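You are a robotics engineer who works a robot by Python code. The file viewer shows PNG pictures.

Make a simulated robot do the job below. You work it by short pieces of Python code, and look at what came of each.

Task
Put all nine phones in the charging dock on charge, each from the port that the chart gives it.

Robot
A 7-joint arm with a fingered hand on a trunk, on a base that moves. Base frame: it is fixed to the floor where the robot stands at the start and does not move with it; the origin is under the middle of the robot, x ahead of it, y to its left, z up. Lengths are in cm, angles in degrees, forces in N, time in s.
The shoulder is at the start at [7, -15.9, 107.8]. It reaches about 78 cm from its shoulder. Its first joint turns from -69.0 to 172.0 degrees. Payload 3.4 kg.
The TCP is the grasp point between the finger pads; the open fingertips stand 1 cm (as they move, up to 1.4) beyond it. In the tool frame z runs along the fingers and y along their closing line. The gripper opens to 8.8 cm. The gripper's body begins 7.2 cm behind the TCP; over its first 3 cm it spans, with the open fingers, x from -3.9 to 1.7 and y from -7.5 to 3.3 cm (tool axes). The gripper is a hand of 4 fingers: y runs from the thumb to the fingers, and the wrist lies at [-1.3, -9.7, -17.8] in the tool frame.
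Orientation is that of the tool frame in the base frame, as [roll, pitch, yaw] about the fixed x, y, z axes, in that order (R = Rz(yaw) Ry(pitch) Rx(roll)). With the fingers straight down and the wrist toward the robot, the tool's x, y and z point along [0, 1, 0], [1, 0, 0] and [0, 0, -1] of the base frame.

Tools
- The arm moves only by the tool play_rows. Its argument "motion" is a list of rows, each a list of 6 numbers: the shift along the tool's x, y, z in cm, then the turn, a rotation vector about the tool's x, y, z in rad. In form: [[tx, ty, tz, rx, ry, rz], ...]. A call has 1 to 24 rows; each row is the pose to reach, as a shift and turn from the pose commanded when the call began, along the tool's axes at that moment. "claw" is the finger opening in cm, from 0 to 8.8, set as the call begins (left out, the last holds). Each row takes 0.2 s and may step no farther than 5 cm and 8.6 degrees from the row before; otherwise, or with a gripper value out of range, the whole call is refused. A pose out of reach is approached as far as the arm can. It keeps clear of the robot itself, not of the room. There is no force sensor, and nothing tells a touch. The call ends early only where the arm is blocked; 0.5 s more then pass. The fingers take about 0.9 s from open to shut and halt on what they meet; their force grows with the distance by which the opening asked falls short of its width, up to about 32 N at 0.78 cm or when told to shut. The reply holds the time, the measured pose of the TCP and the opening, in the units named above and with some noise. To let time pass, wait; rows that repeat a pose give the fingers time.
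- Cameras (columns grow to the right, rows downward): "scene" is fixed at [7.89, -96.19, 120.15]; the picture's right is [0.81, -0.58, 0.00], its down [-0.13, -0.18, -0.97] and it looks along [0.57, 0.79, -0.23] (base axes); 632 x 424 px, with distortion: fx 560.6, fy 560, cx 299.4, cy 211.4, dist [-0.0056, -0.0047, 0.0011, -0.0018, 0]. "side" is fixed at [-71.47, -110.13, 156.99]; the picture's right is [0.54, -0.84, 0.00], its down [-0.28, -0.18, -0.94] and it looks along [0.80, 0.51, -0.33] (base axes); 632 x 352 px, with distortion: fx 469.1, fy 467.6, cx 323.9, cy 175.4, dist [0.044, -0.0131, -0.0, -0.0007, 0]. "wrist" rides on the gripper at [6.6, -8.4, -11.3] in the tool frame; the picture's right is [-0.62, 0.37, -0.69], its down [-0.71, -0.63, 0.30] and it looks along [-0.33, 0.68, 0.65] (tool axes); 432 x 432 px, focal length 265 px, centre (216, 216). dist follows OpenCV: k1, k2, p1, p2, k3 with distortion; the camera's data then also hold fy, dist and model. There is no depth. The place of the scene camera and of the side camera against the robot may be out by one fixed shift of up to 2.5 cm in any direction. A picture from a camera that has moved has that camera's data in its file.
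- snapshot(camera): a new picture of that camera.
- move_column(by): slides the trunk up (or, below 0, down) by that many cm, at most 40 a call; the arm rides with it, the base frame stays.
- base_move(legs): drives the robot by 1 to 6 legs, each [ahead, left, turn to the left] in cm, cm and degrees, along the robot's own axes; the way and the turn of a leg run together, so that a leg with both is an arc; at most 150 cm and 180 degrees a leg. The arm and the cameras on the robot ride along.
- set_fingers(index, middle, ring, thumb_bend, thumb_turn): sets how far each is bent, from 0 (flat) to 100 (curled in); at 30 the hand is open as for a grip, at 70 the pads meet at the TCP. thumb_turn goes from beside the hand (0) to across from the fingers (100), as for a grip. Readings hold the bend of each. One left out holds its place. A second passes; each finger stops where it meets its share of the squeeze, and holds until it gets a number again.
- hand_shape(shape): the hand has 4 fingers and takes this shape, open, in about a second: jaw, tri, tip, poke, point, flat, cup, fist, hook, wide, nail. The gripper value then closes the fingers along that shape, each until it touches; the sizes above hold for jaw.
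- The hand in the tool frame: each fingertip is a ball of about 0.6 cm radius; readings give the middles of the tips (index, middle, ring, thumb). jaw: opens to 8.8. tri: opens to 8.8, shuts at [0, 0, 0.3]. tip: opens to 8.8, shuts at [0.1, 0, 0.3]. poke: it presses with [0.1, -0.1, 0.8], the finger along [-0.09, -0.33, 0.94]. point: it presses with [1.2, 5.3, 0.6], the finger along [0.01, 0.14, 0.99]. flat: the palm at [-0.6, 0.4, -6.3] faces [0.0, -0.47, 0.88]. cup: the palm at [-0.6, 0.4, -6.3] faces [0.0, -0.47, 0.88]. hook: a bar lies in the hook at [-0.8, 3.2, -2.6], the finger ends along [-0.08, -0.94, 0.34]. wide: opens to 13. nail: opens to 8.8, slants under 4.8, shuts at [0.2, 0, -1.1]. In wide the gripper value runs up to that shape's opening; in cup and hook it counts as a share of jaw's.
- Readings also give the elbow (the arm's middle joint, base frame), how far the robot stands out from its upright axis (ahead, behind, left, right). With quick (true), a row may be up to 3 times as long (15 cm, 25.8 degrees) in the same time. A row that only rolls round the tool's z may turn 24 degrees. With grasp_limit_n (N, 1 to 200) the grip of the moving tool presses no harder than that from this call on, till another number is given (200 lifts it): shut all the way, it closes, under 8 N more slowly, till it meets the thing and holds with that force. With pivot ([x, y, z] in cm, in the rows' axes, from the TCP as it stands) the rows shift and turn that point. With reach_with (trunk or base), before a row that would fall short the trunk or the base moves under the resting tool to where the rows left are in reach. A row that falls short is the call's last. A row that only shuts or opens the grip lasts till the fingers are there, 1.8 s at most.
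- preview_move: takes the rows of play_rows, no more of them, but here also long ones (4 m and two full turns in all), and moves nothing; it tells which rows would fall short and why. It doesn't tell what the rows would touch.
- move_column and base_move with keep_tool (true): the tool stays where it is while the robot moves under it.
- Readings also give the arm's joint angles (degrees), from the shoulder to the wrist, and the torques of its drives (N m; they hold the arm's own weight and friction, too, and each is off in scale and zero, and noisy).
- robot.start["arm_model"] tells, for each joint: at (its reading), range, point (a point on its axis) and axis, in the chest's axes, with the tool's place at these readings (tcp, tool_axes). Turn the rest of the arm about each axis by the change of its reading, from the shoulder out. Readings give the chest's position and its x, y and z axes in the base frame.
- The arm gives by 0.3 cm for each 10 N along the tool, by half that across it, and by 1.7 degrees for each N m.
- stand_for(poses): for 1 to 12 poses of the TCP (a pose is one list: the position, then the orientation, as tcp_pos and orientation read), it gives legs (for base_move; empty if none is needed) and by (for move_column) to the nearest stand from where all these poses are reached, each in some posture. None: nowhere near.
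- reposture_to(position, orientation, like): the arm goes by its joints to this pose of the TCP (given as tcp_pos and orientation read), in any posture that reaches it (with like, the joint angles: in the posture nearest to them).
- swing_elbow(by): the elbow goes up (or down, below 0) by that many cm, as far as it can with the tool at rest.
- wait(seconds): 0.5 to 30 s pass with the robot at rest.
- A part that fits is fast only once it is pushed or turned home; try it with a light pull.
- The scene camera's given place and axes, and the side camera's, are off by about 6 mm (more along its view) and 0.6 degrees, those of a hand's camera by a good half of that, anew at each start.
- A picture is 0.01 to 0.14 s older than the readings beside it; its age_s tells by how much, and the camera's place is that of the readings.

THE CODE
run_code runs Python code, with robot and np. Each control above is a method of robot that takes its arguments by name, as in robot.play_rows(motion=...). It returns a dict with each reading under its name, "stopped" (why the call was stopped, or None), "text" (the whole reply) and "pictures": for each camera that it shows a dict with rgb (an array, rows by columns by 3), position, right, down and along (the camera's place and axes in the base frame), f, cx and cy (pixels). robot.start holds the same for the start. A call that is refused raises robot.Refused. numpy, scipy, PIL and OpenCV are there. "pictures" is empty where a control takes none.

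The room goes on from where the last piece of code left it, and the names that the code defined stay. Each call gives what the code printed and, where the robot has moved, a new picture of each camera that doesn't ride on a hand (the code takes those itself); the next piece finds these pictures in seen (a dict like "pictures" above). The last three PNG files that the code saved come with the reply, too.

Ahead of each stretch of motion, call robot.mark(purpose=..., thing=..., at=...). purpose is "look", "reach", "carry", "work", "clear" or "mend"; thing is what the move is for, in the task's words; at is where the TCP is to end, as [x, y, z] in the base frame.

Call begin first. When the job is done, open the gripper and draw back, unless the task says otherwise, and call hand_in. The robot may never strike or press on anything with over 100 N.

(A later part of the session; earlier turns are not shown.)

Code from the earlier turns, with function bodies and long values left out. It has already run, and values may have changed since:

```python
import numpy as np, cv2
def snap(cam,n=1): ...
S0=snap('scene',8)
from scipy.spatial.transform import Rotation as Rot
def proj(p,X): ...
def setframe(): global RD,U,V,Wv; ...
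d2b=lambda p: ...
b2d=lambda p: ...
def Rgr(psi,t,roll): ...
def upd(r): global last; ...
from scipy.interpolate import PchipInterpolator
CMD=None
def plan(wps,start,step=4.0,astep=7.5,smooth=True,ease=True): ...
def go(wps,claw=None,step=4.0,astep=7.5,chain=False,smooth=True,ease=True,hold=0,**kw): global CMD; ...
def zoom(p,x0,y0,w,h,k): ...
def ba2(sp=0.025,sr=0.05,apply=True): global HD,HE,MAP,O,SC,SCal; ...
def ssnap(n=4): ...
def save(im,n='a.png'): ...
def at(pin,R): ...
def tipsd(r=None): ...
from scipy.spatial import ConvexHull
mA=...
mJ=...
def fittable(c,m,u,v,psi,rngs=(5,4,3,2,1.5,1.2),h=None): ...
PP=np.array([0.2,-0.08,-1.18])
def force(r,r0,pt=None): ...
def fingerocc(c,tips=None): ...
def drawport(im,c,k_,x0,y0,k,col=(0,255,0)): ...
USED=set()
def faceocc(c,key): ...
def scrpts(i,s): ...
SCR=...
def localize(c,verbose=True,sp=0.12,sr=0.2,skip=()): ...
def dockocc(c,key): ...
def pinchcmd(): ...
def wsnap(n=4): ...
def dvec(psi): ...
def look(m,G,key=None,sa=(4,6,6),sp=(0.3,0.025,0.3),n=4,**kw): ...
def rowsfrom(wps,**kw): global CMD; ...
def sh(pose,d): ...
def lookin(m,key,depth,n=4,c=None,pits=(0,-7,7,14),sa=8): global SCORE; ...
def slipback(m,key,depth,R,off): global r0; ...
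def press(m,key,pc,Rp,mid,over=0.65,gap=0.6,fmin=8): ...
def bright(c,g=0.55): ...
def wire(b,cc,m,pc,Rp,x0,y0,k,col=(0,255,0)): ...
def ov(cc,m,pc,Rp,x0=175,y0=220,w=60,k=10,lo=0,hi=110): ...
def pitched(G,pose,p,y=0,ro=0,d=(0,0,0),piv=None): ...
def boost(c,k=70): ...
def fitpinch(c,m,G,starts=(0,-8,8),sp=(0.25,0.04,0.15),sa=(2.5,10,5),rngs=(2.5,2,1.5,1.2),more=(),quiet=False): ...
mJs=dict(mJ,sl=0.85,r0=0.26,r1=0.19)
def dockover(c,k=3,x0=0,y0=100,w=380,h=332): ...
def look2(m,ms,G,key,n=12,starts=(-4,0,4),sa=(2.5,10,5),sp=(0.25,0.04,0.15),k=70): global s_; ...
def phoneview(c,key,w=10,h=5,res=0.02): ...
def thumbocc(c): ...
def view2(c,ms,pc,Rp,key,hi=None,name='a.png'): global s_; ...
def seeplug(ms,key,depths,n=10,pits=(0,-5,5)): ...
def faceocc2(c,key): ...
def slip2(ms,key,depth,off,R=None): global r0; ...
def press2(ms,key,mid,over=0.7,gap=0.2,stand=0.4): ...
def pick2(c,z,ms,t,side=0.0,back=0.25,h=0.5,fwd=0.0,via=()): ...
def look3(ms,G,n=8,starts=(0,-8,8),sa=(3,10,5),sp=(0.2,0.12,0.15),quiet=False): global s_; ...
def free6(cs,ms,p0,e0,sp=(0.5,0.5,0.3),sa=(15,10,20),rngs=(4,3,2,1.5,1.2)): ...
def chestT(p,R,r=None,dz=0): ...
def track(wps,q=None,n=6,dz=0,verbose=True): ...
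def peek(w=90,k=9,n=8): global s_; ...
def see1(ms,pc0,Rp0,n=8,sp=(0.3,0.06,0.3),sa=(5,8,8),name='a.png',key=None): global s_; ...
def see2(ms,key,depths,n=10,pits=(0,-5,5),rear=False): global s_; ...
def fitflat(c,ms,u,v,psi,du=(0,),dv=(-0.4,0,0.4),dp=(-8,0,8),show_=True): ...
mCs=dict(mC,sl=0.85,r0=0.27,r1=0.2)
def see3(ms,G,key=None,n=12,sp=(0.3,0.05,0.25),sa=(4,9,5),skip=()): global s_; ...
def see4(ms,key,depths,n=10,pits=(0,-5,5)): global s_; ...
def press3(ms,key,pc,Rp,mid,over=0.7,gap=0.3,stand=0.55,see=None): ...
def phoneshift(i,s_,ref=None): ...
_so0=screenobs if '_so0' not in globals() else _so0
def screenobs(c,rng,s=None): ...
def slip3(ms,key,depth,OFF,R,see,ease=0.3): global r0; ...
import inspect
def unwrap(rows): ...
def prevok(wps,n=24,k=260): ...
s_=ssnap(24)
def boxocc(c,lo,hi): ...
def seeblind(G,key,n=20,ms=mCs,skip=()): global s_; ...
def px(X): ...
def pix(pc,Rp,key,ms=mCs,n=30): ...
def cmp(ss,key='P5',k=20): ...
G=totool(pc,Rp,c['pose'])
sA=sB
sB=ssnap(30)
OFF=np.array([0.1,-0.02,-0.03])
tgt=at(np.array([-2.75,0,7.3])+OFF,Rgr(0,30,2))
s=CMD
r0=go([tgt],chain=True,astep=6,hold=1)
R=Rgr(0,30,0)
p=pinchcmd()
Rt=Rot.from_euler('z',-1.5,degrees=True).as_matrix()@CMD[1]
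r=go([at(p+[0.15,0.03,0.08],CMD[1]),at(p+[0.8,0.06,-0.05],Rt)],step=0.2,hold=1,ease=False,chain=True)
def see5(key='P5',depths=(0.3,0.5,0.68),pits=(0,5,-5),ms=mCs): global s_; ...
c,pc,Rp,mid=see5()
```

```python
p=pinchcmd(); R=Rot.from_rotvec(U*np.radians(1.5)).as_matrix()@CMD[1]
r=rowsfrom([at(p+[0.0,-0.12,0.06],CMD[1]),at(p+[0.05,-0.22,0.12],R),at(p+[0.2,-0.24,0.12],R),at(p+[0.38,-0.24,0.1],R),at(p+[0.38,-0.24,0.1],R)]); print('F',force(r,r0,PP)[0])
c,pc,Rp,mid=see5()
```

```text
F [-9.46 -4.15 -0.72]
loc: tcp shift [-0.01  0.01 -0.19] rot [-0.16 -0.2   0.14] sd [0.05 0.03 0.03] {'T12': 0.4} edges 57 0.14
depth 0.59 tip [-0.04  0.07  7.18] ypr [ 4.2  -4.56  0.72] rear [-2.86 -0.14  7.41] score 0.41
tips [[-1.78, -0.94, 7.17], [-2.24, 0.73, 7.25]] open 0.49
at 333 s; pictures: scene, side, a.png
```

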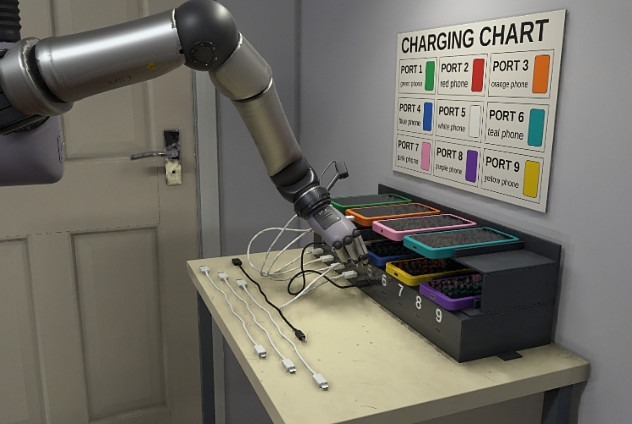

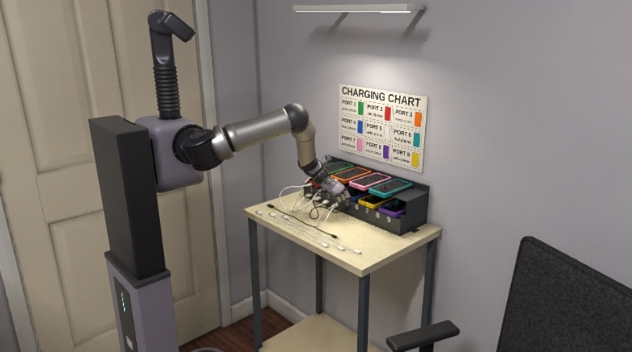

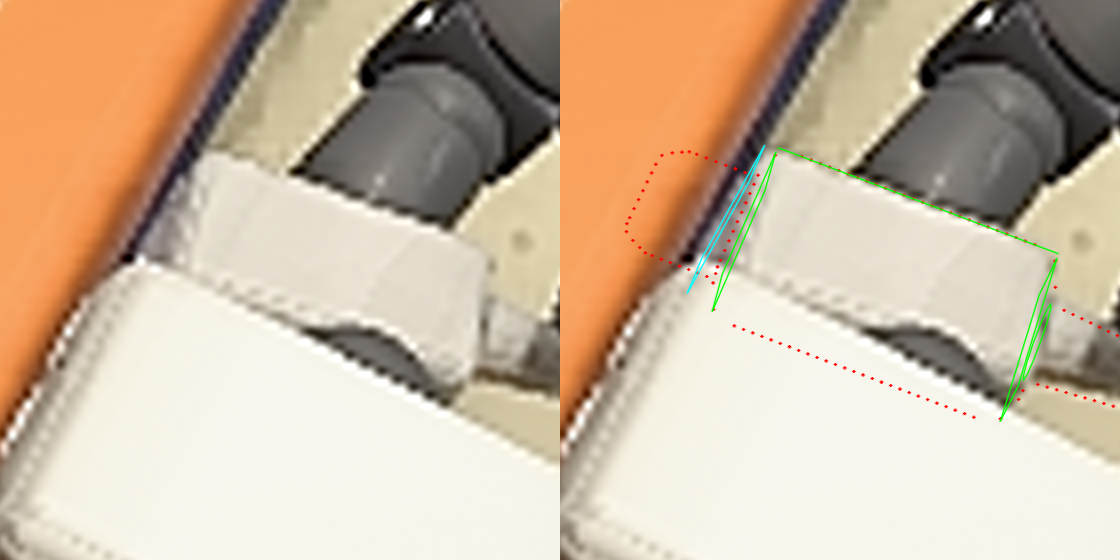

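```python
p=pinchcmd(); R1=Rot.from_euler('z',-2.5,degrees=True).as_matrix()@CMD[1]; R2=Rot.from_euler('z',-5,degrees=True).as_matrix()@CMD[1]; R2=Rot.from_rotvec(U*np.radians(1.0)).as_matrix()@R2
r=rowsfrom([at(p+[-0.05,0.12,-0.03],R1),at(p+[0.0,0.22,-0.06],R2),at(p+[0.15,0.24,-0.08],R2),at(p+[0.15,0.24,-0.08],R2)]); print('F',force(r,r0,PP)[0])
c,pc,Rp,mid=see5()
```

```text
F [-8.91 -4.2  -1.09]
loc: tcp shift [ 0.09  0.11 -0.03] rot [-0.27 -0.12 -0.1 ] sd [0.05 0.03 0.12]  edges 57 0.09
depth 0.68 tip [0.06 0.   7.25] ypr [ 0.3  -0.32 -0.01] rear [-2.78 -0.01  7.27] score 0.16
tips [[-1.78, -0.72, 7.1], [-2.12, 1.04, 7.21]] open 0.49
at 334 s; pictures: scene, side, a.png
```

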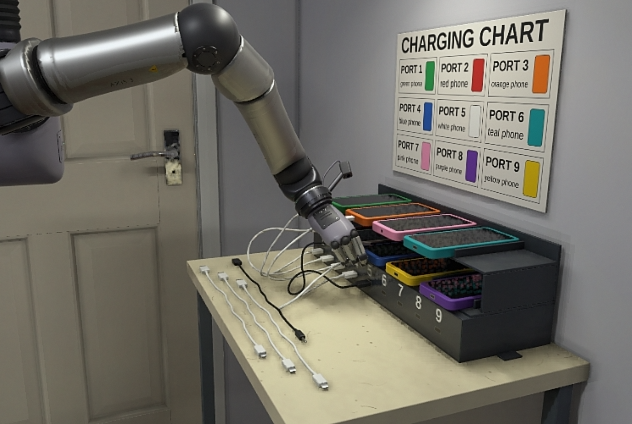

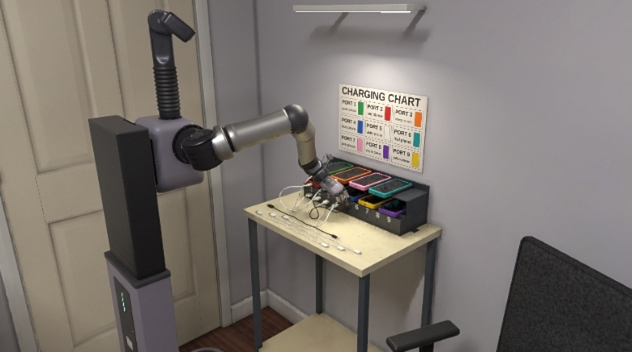

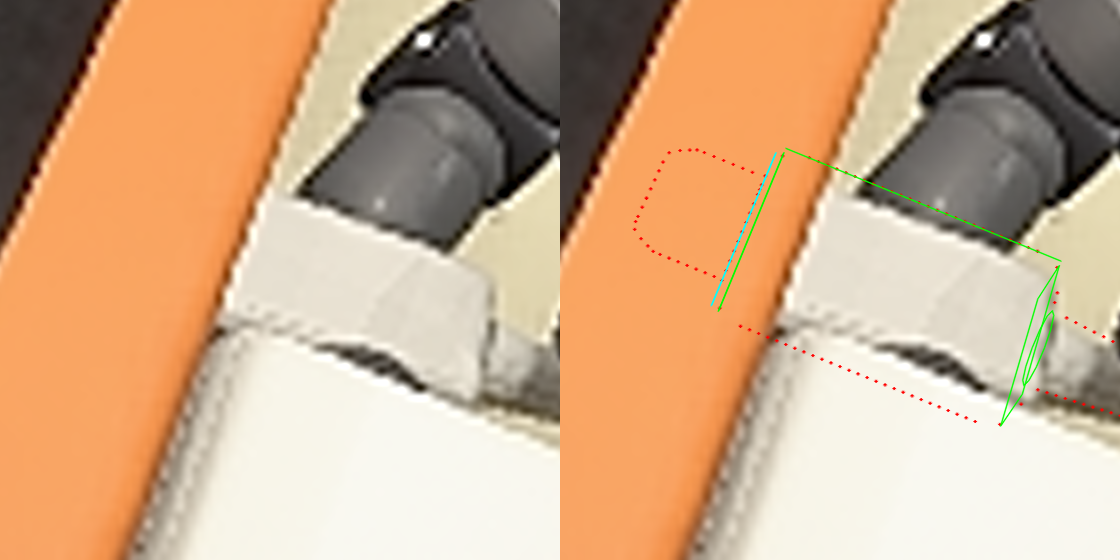

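```python
p=pinchcmd(); R1=Rgr(-3,30,2.5); R2=Rgr(0,30.5,2.5)
r=rowsfrom([at(p+[-0.35,-0.05,0.0],R1),at(p+[-0.7,-0.1,0.04],R2),at(p+[-0.95,-0.1,0.05],R2),at(p+[-0.95,-0.1,0.05],R2)],claw=0,grasp_limit_n=8); print('F',force(r,r0,PP)[0])
c,pc,Rp,mid=see5()
```

```text
F [ 0.56 -3.2   0.22]
loc: tcp shift [ 0.08 -0.07 -0.09] rot [-0.2  -0.17  0.08] sd [0.05 0.03 0.03] {'T12': 0.3} edges 57 0.14
depth 0.67 tip [0.04 0.07 7.21] ypr [0.31 0.46 1.18] rear [-2.8   0.05  7.19] score 0.43
tips [[-1.96, -0.86, 6.97], [-2.31, 1.11, 7.23]] open 0.43
at 335 s; pictures: scene, side, a.png
```

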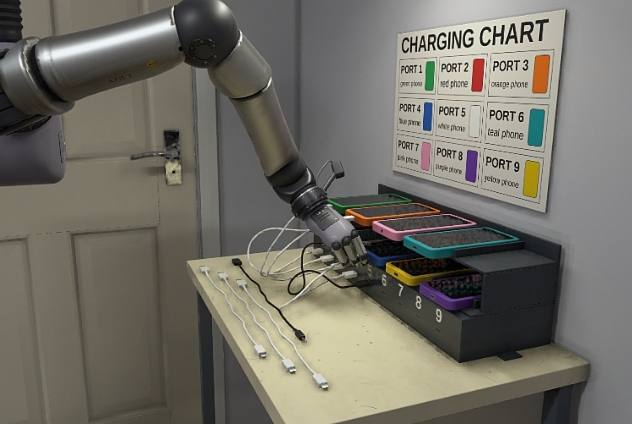

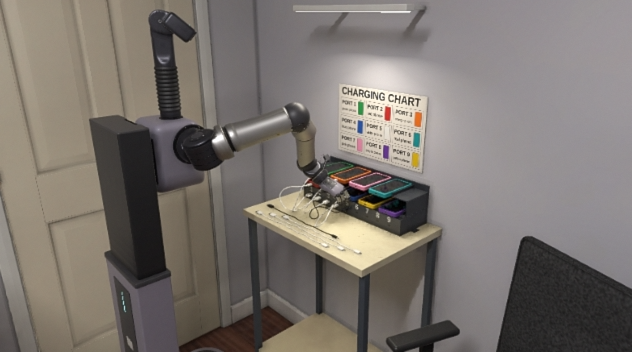

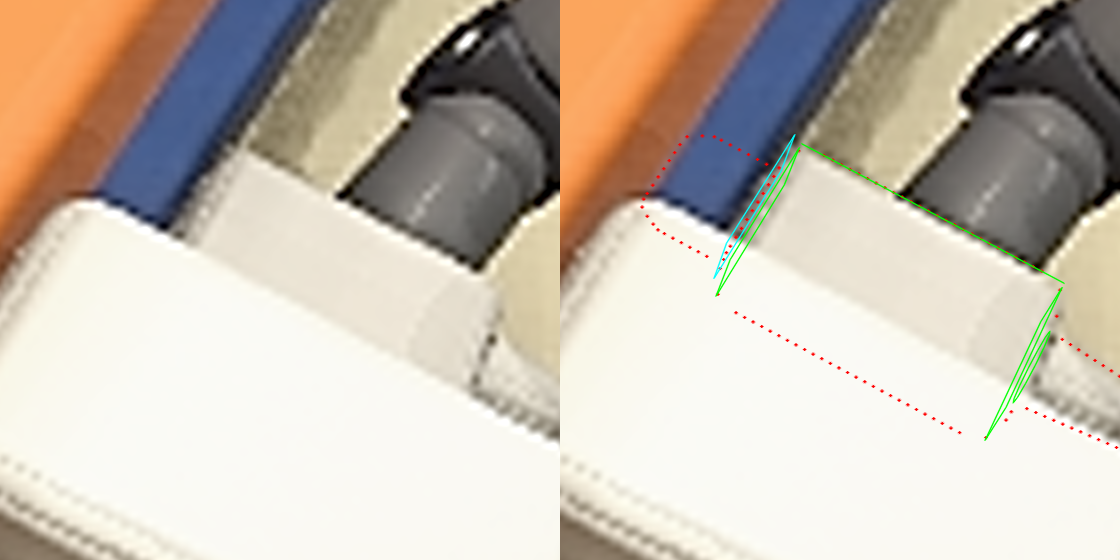

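```python
s=CMD; r=rowsfrom([sh(s,[-0.17,-0.08,0]),sh(s,[-0.17,-0.08,0])]); print('pull',force(r,r0,PP)[0])
USED.add('P5')
robot.mark(purpose='clear',thing='plug in the blue phone',at=(CMD[0]+RD@np.array([-2.5,-0.5,2.6])).round(1).tolist())
s=CMD; r0=rowsfrom([s,sh(s,[-0.3,-0.1,0.8]),sh(s,[-1.2,-0.3,1.9]),sh(s,[-2.5,-0.5,2.6])],claw=2.1)
c,pc,Rp,mid=see5(); save(zoom(bright(c,0.8),0,0,432,432,2),'b.png')
s_=ssnap(12); save(zoom(bright(s_,0.9),180,180,240,230,5),'c.png')
```

```text
pull [ 2.93 -1.47  0.81]
loc: tcp shift [-0.09 -0.06 -0.1 ] rot [-0.18 -0.33  0.07] sd [0.05 0.04 0.03] {'P8': 0.2, 'T12': 0.1} edges 59 0.14
depth 0.56 tip [-0.07  0.09  7.21] ypr [0.19 0.97 1.89] rear [-2.91  0.08  7.17] score 0.63
tips [[-4.78, -2.3, 9.62], [-4.87, 1.14, 9.76]] open 2.04
at 337 s; pictures: scene, side, a.png, b.png, c.png
```

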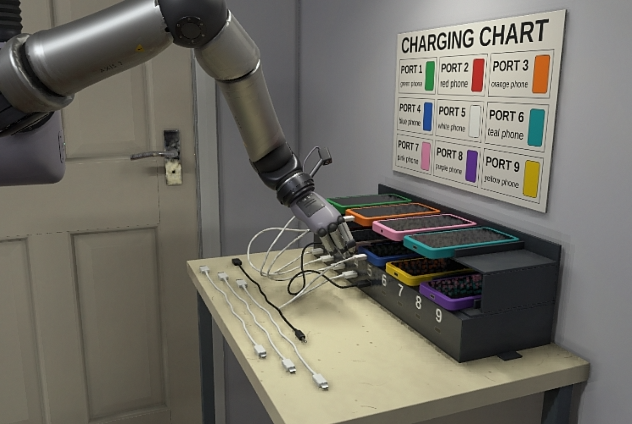

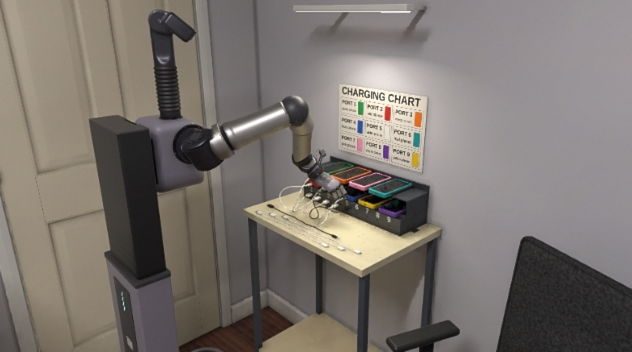

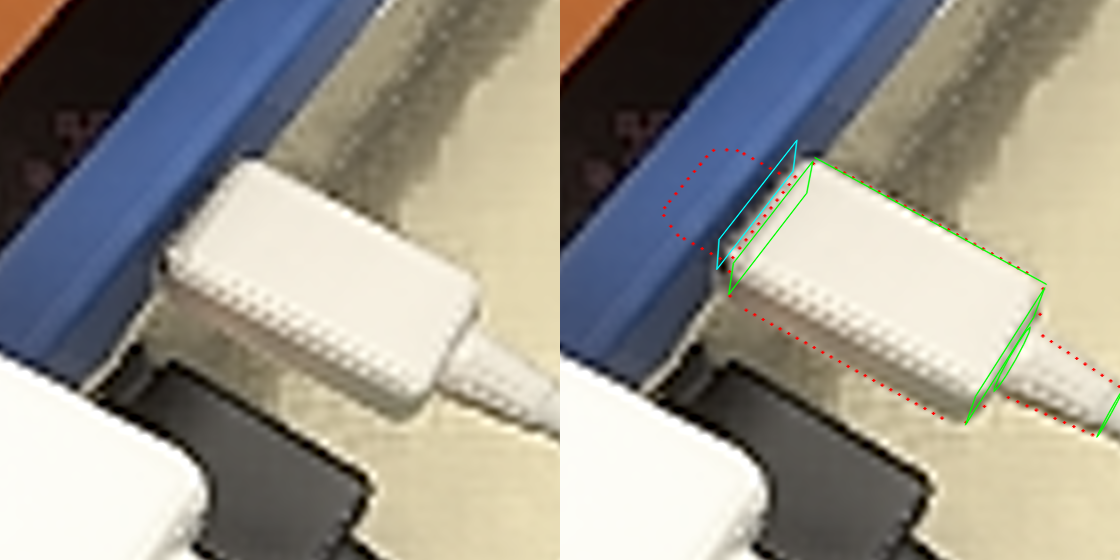

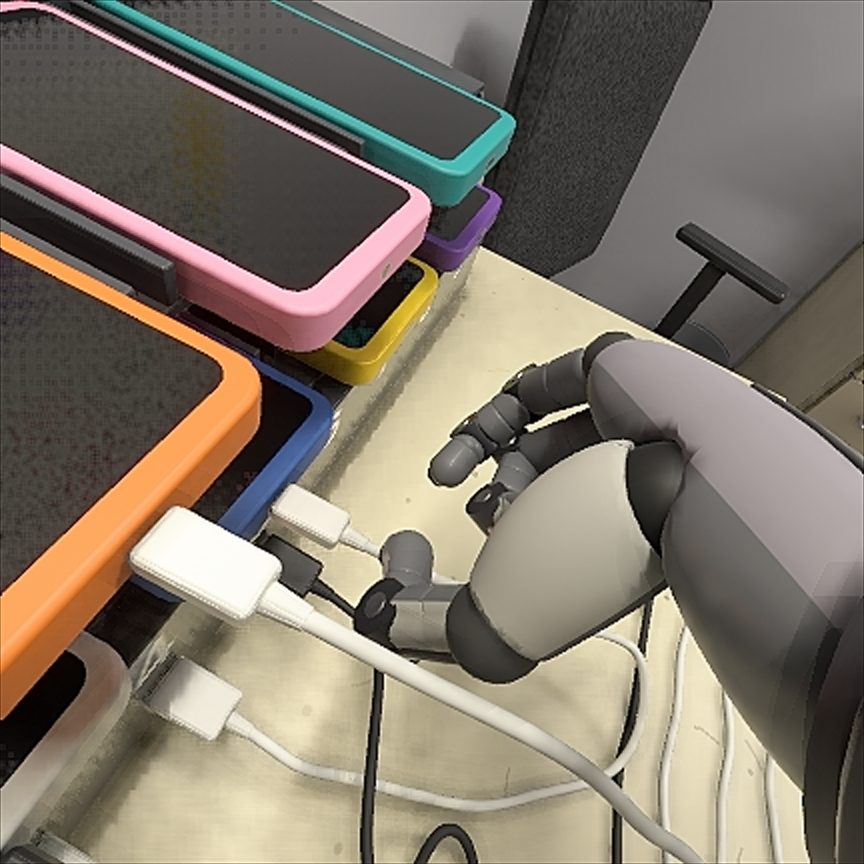

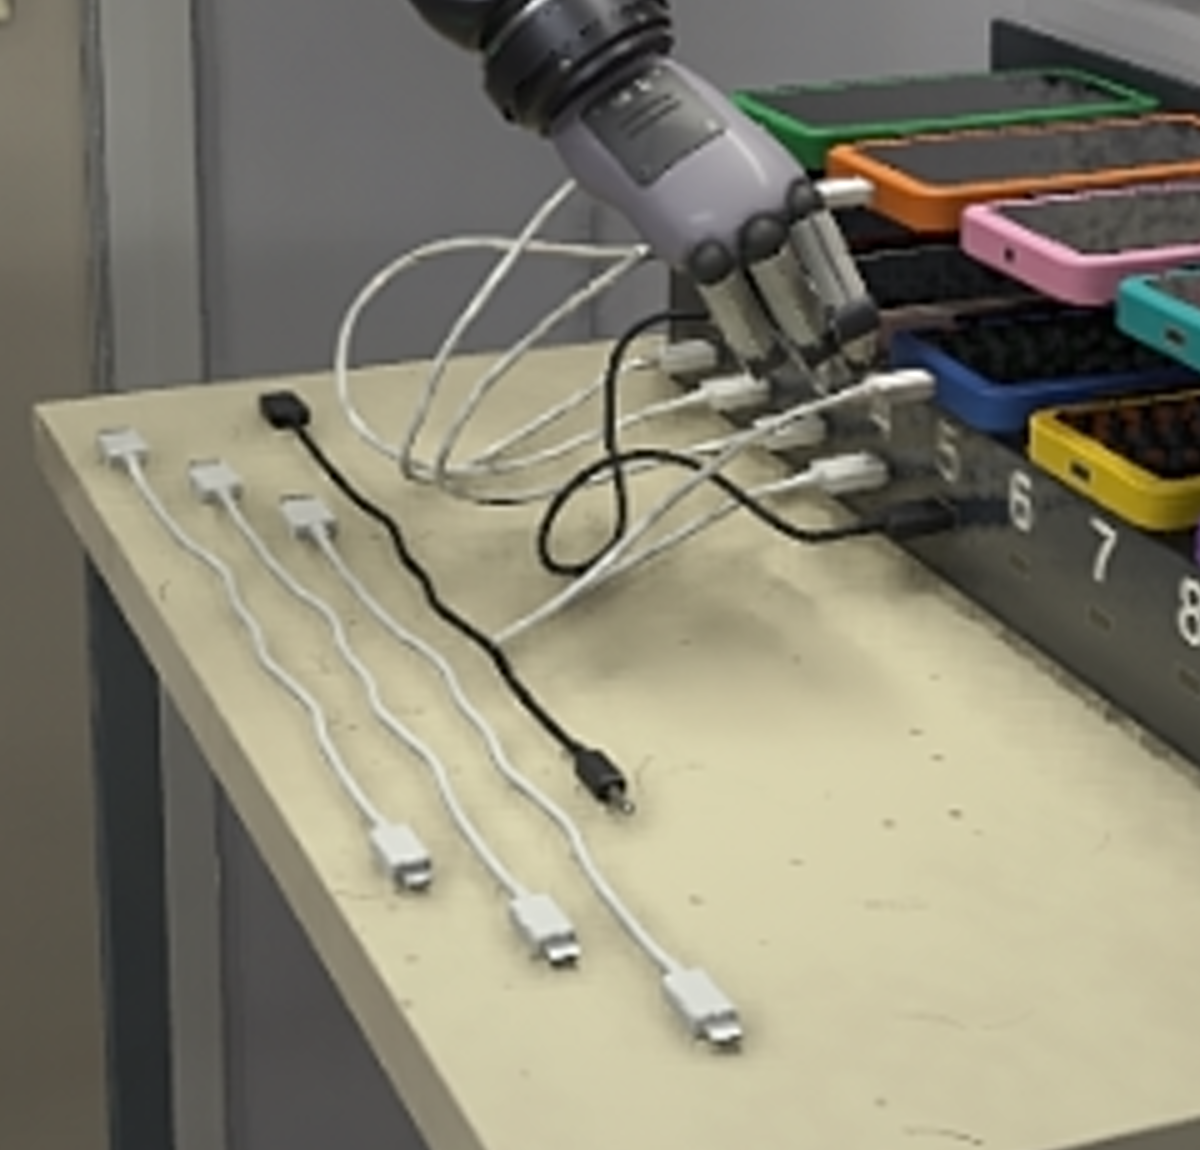

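```python
c=localize(wsnap(30),sr=0.3)
try: print(phoneshift(c,5))
except Exception as e: print(e)
uw=proj(c,d2b(MAP['P5']))[0]; a=zoom(bright(c,0.8),uw[0]-25,uw[1]-25,50,50,14); b=a.copy()
x0,y0=int(uw[0]-25),int(uw[1]-25)
a=zoom(bright(c,0.8),x0,y0,50,50,14); b=a.copy()
for hh,col in((0.72,(255,0,0)),(-0.72,(255,255,0)),(0.31,(0,255,0))):
    q=(proj(c,d2b(np.array([[-0.62,-2.5,7.25+hh],[-0.62,2.5,7.25+hh]])))-[x0,y0]+0.5)*14; cv2.line(b,tuple(q[0].astype(int).tolist()),tuple(q[1].astype(int).tolist()),col,1)
save(np.hstack([a,b]))
```

```text
loc: tcp shift [-0.09 -0.06 -0.1 ] rot [-0.18 -0.33  0.07] sd [0.05 0.04 0.03] {'P8': 0.2, 'T12': 0.1} edges 59 0.13
%d format: a real number is required, not dict
at 337 s; pictures: a.png
```

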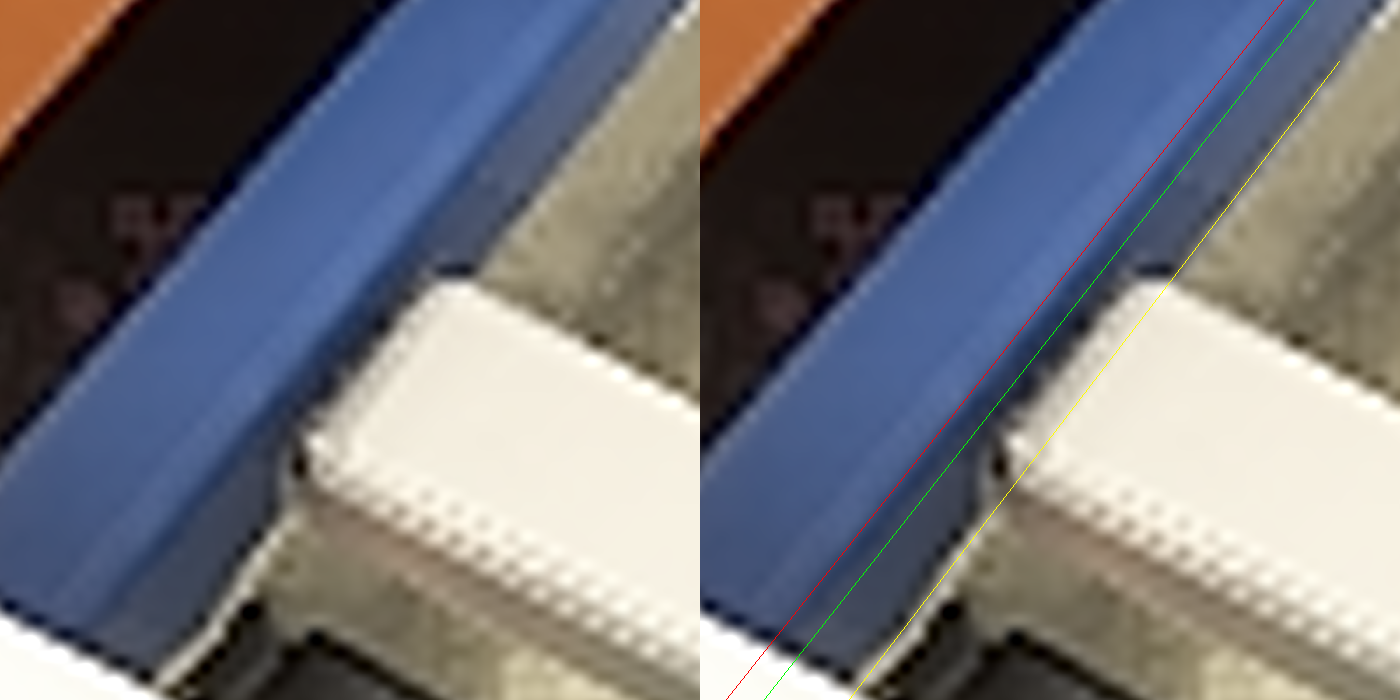

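```python
def phoneu(c,i):
    so=[o for o in _so0(c,4) if o[0]==i and o[1]<14]; P_,N_=scrpts(i,SCR); out=[]
    for _,j,uv,n in so:
        X=d2b(P_[j]); u0=proj(c,X)[0]; du=proj(c,X+0.1*U)[0]-u0; out.append((P_[j][1],((uv-u0)@n)/(du@n)*0.1))
    return np.array(out)
for i in (4,5,6,7):
    o=phoneu(c,i); print(i,len(o),o[:,1].round(2) if len(o) else None)
s_=ssnap(30); print([phoneshift(i,s_).round(2) for i in (5,7,4)])
for key in('P5','P4'):
    cc=dict(c); cc['occ']=[]; boost(cc,80); cc=faceocc(cc,key); lookin(mCs,key,[0.5,0.68],c=cc,pits=(0,3))
u4=proj(c,d2b(MAP['P4']))[0]; x0,y0=int(u4[0]-30),int(u4[1]-30); up=proj(s_,d2b(MAP['P5']))[0]; u4s=proj(s_,d2b(MAP['P4']))[0]
save(np.hstack([zoom(bright(c,0.8),x0,y0,60,60,12),np.vstack([zoom(bright(s_,0.8),up[0]-22,up[1]-8,36,18,20),zoom(bright(s_,0.8),u4s[0]-22,u4s[1]-8,36,18,20)])]))
```

```text
4 0 None
5 12 [-0.1  -0.1  -0.09 -0.09 -0.08 -0.08 -0.08 -0.08 -0.07 -0.07 -0.06 -0.06]
6 14 [ 0.   -0.01  0.01  0.01 -0.   -0.    0.01 -0.   -0.    0.   -0.   -0.   -0.   -0.01]
7 5 [-0.01  0.   -0.02 -0.02 -0.02]
[array([-0.01,  0.02]), array([ 0., -0.]), array([-0.06, -0.03])]
depth 0.59 tip [-0.04  0.1   7.23] ypr [1.3  2.88 1.77] rear [-2.87  0.04  7.09] score 0.63
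depth 0.45 tip [-0.16  4.77 12.89] ypr [ 0.2   2.91 -1.49] rear [-3.    4.76 12.75] score 0.26
at 337 s; pictures: a.png
```

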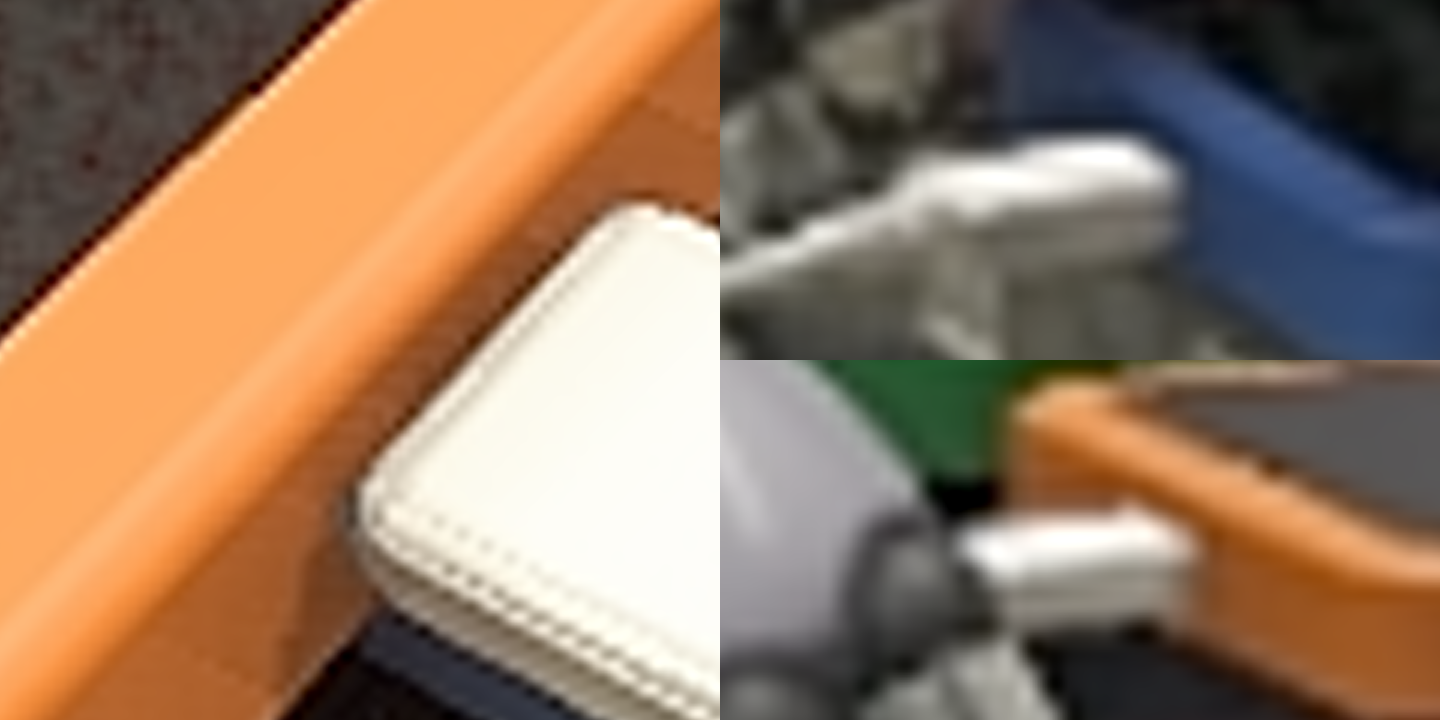

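```python
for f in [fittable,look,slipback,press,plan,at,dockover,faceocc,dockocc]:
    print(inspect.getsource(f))
print(mA,mJ,mJs)
for nm,(u,v) in dict(D=(-16.4,25.3),C=(-18.7,13.0),B=(-21.1,17.7),A=(-23.4,22.8)).items(): print(nm,fitflat(s_,mA,u,v,90,show_=False))
sd_=snap('side') if 'snap' in globals() else None
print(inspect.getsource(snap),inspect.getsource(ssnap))
```

```text
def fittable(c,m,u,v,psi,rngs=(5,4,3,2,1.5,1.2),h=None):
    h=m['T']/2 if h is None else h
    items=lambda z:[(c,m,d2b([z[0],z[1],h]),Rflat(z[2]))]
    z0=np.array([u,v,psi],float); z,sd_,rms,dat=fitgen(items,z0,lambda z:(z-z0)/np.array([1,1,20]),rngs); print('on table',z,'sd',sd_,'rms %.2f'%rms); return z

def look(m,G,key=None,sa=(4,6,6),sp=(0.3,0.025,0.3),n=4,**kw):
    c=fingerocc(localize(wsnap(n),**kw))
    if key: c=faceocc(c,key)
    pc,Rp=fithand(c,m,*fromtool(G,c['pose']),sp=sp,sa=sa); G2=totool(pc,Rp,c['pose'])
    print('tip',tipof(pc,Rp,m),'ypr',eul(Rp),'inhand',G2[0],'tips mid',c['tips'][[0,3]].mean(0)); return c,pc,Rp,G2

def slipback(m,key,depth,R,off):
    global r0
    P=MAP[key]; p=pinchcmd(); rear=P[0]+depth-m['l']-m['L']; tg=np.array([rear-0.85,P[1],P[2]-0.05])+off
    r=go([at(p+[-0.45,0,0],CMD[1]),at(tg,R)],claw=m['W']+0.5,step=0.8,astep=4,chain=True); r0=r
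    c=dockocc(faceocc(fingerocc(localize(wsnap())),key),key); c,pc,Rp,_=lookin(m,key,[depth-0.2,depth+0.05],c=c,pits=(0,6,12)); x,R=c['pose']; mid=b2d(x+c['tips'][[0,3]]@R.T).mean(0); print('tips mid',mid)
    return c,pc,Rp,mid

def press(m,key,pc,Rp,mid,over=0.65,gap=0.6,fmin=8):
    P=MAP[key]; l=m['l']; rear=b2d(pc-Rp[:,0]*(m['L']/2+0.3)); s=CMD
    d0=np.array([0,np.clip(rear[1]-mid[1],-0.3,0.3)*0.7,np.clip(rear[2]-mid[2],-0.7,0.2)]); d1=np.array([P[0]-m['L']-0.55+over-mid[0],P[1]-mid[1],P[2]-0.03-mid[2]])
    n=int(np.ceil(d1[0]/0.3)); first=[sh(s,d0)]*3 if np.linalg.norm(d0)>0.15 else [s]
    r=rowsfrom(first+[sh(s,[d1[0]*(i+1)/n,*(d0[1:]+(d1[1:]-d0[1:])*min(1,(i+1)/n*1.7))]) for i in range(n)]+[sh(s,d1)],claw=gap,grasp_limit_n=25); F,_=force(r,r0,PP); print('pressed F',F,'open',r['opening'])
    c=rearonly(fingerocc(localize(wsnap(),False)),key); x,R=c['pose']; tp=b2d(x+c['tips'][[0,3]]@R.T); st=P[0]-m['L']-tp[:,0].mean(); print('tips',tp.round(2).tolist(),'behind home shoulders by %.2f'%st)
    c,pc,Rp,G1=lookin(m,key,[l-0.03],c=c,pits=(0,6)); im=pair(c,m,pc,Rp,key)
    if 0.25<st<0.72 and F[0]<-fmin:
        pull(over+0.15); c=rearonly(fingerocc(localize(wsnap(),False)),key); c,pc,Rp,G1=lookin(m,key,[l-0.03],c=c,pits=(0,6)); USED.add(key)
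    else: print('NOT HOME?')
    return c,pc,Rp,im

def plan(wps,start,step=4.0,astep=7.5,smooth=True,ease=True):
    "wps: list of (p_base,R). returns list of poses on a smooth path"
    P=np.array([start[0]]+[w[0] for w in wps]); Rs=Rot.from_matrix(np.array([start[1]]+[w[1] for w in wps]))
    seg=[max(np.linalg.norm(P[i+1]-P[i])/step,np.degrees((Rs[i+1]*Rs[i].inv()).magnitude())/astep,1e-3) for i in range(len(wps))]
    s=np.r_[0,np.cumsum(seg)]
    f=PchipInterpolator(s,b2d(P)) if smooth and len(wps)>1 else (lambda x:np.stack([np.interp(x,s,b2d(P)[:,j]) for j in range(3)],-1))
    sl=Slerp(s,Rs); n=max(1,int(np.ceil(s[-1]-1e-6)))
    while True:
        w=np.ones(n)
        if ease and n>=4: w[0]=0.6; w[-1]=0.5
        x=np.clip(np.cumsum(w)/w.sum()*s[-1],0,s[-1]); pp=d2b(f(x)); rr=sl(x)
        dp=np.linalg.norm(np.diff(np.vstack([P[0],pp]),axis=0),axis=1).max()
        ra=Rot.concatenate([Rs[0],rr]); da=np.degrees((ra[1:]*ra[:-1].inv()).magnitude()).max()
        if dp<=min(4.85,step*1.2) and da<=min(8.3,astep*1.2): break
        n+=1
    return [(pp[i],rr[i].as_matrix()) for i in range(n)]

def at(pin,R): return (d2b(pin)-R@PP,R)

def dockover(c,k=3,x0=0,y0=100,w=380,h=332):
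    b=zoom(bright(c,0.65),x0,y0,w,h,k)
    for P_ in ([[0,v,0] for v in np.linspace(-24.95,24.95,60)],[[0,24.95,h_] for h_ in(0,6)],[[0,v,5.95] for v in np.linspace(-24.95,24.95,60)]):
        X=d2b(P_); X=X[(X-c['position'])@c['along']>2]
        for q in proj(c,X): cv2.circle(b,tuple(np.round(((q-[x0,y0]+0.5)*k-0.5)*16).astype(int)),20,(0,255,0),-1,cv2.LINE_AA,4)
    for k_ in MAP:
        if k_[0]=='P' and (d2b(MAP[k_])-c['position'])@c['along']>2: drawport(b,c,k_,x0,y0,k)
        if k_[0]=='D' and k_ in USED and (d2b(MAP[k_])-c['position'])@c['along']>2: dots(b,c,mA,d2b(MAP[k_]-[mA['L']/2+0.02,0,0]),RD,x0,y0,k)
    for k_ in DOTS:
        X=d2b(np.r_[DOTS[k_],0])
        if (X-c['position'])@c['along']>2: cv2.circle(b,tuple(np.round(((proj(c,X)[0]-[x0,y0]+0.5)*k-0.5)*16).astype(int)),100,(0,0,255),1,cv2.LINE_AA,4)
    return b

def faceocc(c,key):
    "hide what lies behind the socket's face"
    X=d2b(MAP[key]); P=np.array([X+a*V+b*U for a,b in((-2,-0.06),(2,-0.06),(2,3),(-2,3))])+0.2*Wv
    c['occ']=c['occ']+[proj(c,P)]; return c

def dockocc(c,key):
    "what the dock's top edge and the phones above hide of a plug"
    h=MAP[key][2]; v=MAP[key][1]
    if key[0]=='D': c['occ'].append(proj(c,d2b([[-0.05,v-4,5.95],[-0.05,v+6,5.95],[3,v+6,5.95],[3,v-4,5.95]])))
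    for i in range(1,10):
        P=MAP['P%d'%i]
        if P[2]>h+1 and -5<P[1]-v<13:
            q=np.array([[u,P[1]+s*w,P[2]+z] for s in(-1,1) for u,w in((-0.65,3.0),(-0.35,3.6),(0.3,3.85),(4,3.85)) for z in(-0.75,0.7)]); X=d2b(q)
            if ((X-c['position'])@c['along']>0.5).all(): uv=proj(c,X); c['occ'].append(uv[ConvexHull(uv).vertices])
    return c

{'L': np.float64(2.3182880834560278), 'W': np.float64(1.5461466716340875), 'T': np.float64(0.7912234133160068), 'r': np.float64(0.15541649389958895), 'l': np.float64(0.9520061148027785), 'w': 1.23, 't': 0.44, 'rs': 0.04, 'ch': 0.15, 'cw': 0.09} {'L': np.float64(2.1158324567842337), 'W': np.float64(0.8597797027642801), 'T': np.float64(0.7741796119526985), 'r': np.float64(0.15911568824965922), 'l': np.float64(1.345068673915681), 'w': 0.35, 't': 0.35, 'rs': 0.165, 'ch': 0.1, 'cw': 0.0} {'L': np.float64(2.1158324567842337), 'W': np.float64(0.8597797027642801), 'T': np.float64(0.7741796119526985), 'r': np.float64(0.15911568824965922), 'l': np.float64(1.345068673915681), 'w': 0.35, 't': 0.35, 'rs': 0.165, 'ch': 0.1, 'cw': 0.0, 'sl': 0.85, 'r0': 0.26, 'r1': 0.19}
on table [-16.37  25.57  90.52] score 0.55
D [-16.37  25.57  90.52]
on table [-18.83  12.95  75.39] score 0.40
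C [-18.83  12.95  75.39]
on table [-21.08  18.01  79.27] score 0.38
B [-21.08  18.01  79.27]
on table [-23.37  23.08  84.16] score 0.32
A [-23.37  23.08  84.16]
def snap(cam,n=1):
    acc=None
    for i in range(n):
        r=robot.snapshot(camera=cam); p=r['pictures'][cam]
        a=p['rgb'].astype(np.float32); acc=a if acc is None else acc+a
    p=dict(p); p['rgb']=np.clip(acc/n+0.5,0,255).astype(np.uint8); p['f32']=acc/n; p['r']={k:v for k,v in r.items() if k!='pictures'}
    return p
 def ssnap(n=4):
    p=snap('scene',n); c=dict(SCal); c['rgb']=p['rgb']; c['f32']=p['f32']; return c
at 337 s; pictures: none, as the robot has not moved
```

```python
from scipy.optimize import minimize as _min
class Rod:
    def __init__(s,pts,Lg=4.5,mu=0.7,mplug=18,fixend=None):
        s.x=np.array(pts,float); s.l=np.linalg.norm(np.diff(s.x,axis=0),axis=1); n=len(s.x); s.EI=Lg**3; s.mu=mu
        s.m=np.r_[s.l/2,0]+np.r_[0,s.l/2]; s.m[-2:]+=mplug/2; s.kb=s.EI/(0.5*(s.l[1:]+s.l[:-1])); s.kb[-1]*=2; s.N=s.m.copy(); s.fixend=fixend
    def step(s,p0,p1,it=2):
        x0=s.x.copy()
        for _ in range(it):
            N=s.N; 
            def E(z):
                x=np.vstack([p0,p1,z.reshape(-1,3)]); 
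                if s.fixend is not None: x[-2:]=s.fixend
                g=np.zeros_like(x); d=np.diff(x,axis=0); L=np.linalg.norm(d,axis=1); t=d/L[:,None]; ks=1500
                e=0.5*ks*((L-s.l)**2).sum(); f=(ks*(L-s.l))[:,None]*t; g[1:]+=f; g[:-1]-=f
                cs=np.clip((t[1:]*t[:-1]).sum(1),-0.999,1-1e-12); th=np.arccos(cs); e+=0.5*(s.kb*th**2).sum(); k=-s.kb*np.where(th>1e-4,th/np.sin(th),1)
                ga=k[:,None]*(t[1:]-cs[:,None]*t[:-1])/L[:-1,None]; gb=k[:,None]*(t[:-1]-cs[:,None]*t[1:])/L[1:,None]
                g[1:-1]+=ga-gb; g[:-2]-=ga; g[2:]+=gb
                e+=(s.m*x[:,2]).sum(); g[:,2]+=s.m; pen=np.maximum(0.2-x[:,2],0); kc=400; e+=0.5*kc*(pen**2).sum(); g[:,2]-=kc*pen
                dx=(x-x0)[:,:2]; a=np.sqrt((dx**2).sum(1)+0.01**2); e+=(s.mu*N*a).sum(); g[:,:2]+=(s.mu*N/a)[:,None]*dx
                if s.fixend is not None: g[-2:]=0
                return e,g[2:].ravel()
            r=_min(E,s.x[2:].ravel(),jac=True,method='L-BFGS-B',options=dict(maxiter=500,maxcor=25)); s.x=np.vstack([p0,p1,r.x.reshape(-1,3)]); s.N=0.5*s.N+0.5*400*np.maximum(0.2-s.x[:,2],0)
            if s.fixend is not None: s.x[-2:]=s.fixend
def simcarry(big,small,path,Lg=4.5,mu=0.7,res=1.0):
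    "path: list of (u,v,h,psi) of the big plug's centre"
    b=np.r_[big[:2],0.3]; e=np.r_[small[:2],0.2]; d=(e-b)/np.linalg.norm(e-b); a0=b+d*2.0; a1=e-d*1.9
    pts=[b]+[a0+(a1-a0)*i/14+[0.12*np.sin(i*1.3),0,0] for i in range(15)]+[e+d*1.1]; R=Rod(pts,Lg,mu); R.x[2:,2]=0.19
    W=np.array([[b[0],b[1],0.3,90]]+list(path),float); sl=np.r_[0,np.cumsum(np.maximum(np.linalg.norm(np.diff(W[:,:3],axis=0),axis=1),np.abs(np.diff(W[:,3]))/6))]; f=PchipInterpolator(sl,W); hist=[]
    for t in np.linspace(0,sl[-1],int(sl[-1]/res)+1)[1:]:
        q=f(t); R.step(q[:3],q[:3]-R.l[0]*dvec(q[3])); hist.append(R.x.copy())
    return hist
def plot(hs,name='a.png',k=14):
    im=np.full((36*k,70*k,3),255,np.uint8); P2=lambda x:(int((35-x[1])*k),int((3-x[0])*k))
    cv2.rectangle(im,P2((3,30.5)),P2((-25.7,-30.5)),(200,190,150),2); cv2.line(im,P2((0,25)),P2((0,-25)),(0,0,0),2)
    for u,v in((-16.6,-10.3),(-18.78,-22.9),(-21.04,-17.9),(-23.2,-13)): cv2.rectangle(im,P2((u+.6,v+1.1)),P2((u-.6,v-1.1)),(150,150,150),1)
    for v in range(-20,21,5): cv2.putText(im,str(v),P2((1,v+1)),0,0.4,(0,0,0),1)
    for (h,col) in hs:
        for x in h[::6]: cv2.polylines(im,[np.array([P2(p) for p in x])],False,tuple(int(0.25*c_+190) for c_ in col),1,cv2.LINE_AA)
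    for (h,col) in hs: cv2.polylines(im,[np.array([P2(p) for p in h[-1]])],False,col,2,cv2.LINE_AA); cv2.line(im,P2(h[-1][-2]),P2(h[-1][-1]),col,6)
    return im
import time; t0=time.time()
hD=simcarry((-16.4,25.5),(-16.6,-10.3),[(-16.6,25.3,2.5,90),(-21,18,9,85),(-21,5,12,60),(-16,-7,11,20),(-8,-10,4,0),(-1.2,-10,2.54,0)]); print(time.time()-t0,hD[-1].round(1))
save(plot([(hD,(0,0,0))]))
```

```text
2.477825164794922 [[ -1.2 -10.    2.5]
 [ -3.2 -10.    2.5]
 [ -5.4  -9.6   1.9]
 [ -7.4  -9.    1.2]
 [ -9.5  -8.3   0.6]
 [-11.7  -7.4   0.3]
 [-13.8  -6.5   0.2]
 [-15.8  -5.5   0.2]
 [-17.5  -4.    0.2]
 [-18.6  -1.9   0.2]
 [-17.8   0.2   0.2]
 [-15.5   0.3   0.2]
 [-14.6  -1.8   0.2]
 [-14.9  -4.1   0.2]
 [-15.8  -6.2   0.2]
 [-16.4  -8.4   0.2]
 [-16.7 -11.4   0.2]]
at 337 s; pictures: a.png
```

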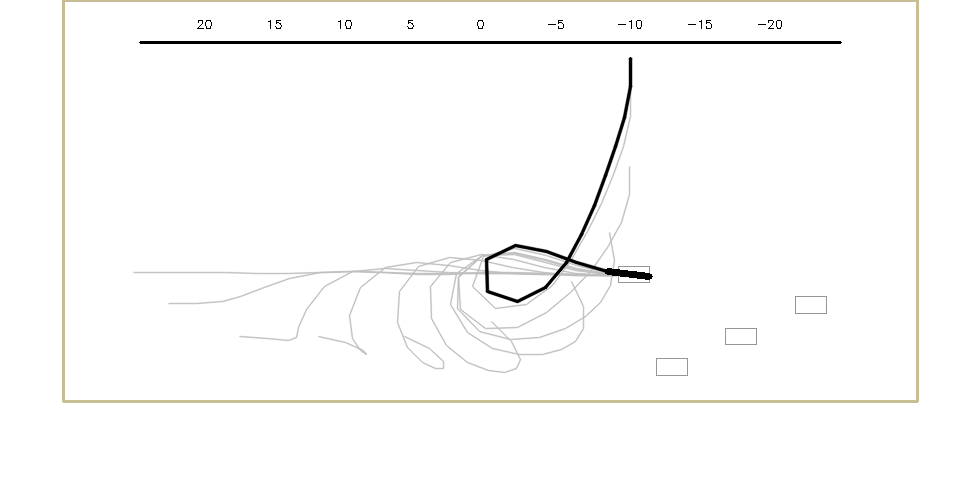

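```python
def loop(Dk,Pk,Lg):
    a=MAP[Pk]+[-1.1,0,0]; b=MAP[Dk]+[-1.2,0,0]; a1=a-[1.95,0,0]; b1=b-[2.0,0,0]; best=None
    for ex in np.linspace(8,18,41):
        t=np.linspace(0,1,200); cu=(a1[None]*(1-t[:,None])+b1[None]*t[:,None]); w=0.5-0.5*np.cos(np.pi*t); cu=a1[None]*(1-w[:,None])+b1[None]*w[:,None]; cu[:,0]-=ex*np.sin(np.pi*t)**0.7
        L=np.r_[0,np.cumsum(np.linalg.norm(np.diff(cu,axis=0),axis=1))]
        if best is None or abs(L[-1]-32)<best[0]: best=(abs(L[-1]-32),cu,L)
    _,cu,L=best; pts=[a]+[np.array([np.interp(x,L,cu[:,j]) for j in range(3)]) for x in np.linspace(0,L[-1],15)]+[b]
    R=Rod(pts,Lg,0.1,0,fixend=np.array([b1,b])); R.l[1:-1]=32/14
    for i in range(25): R.step(a,a1)
    return R.x
im=zoom(bright(s_,0.9),220,190,170,140,7)
for Lg,col in((3.5,(255,0,0)),(5,(0,200,0)),(7,(0,0,255))):
    for Dk,Pk in(('D4','P5'),('D3','P4'),('D2','P1')):
        x=loop(Dk,Pk,Lg); q=(proj(s_,d2b(x))-[220,190]+0.5)*7; cv2.polylines(im,[q.astype(np.int32)],False,col,1,cv2.LINE_AA)
save(im)
```

```text
at 337 s; pictures: a.png
```

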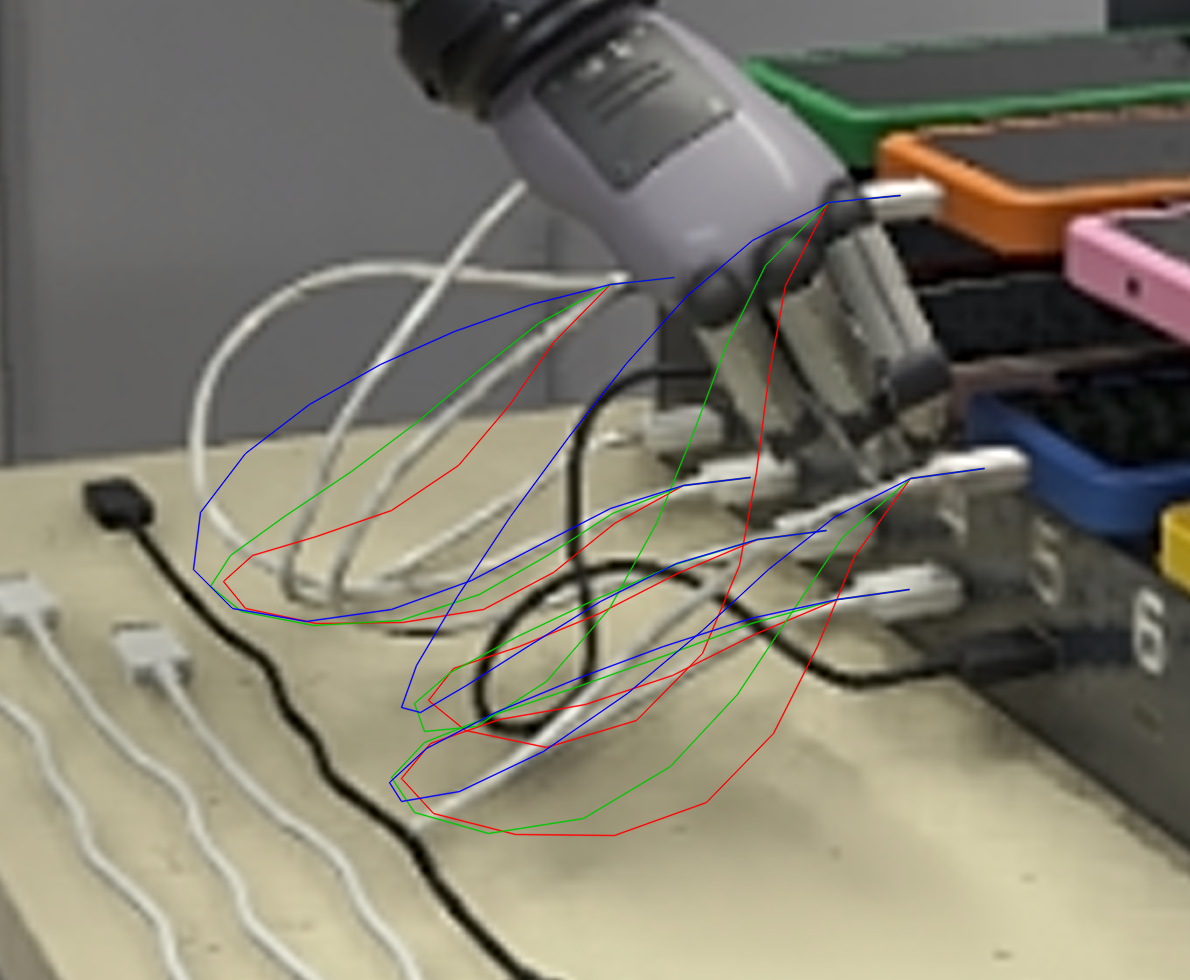

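```python
_ri=Rod.__init__
def _ri2(s,*a,**k):
    _ri(s,*a,**k); s.kb[0]*=2
Rod.__init__=_ri2
im=zoom(bright(s_,0.9),220,190,170,140,7)
for Lg,col in((7,(255,0,0)),(8.5,(0,200,0)),(10.5,(0,0,255))):
    for Dk,Pk in(('D4','P5'),('D3','P4'),('D1','P2')):
        x=loop(Dk,Pk,Lg); q=(proj(s_,d2b(x))-[220,190]+0.5)*7; cv2.polylines(im,[q.astype(np.int32)],False,col,1,cv2.LINE_AA)
save(im)
sdp=snap('side',12); save(zoom(sdp,240,160,130,100,8),'b.png')
save(zoom(bright(S0,0.9),180,220,300,190,4),'c.png')
```

```text
at 337 s; pictures: a.png, b.png, c.png
```

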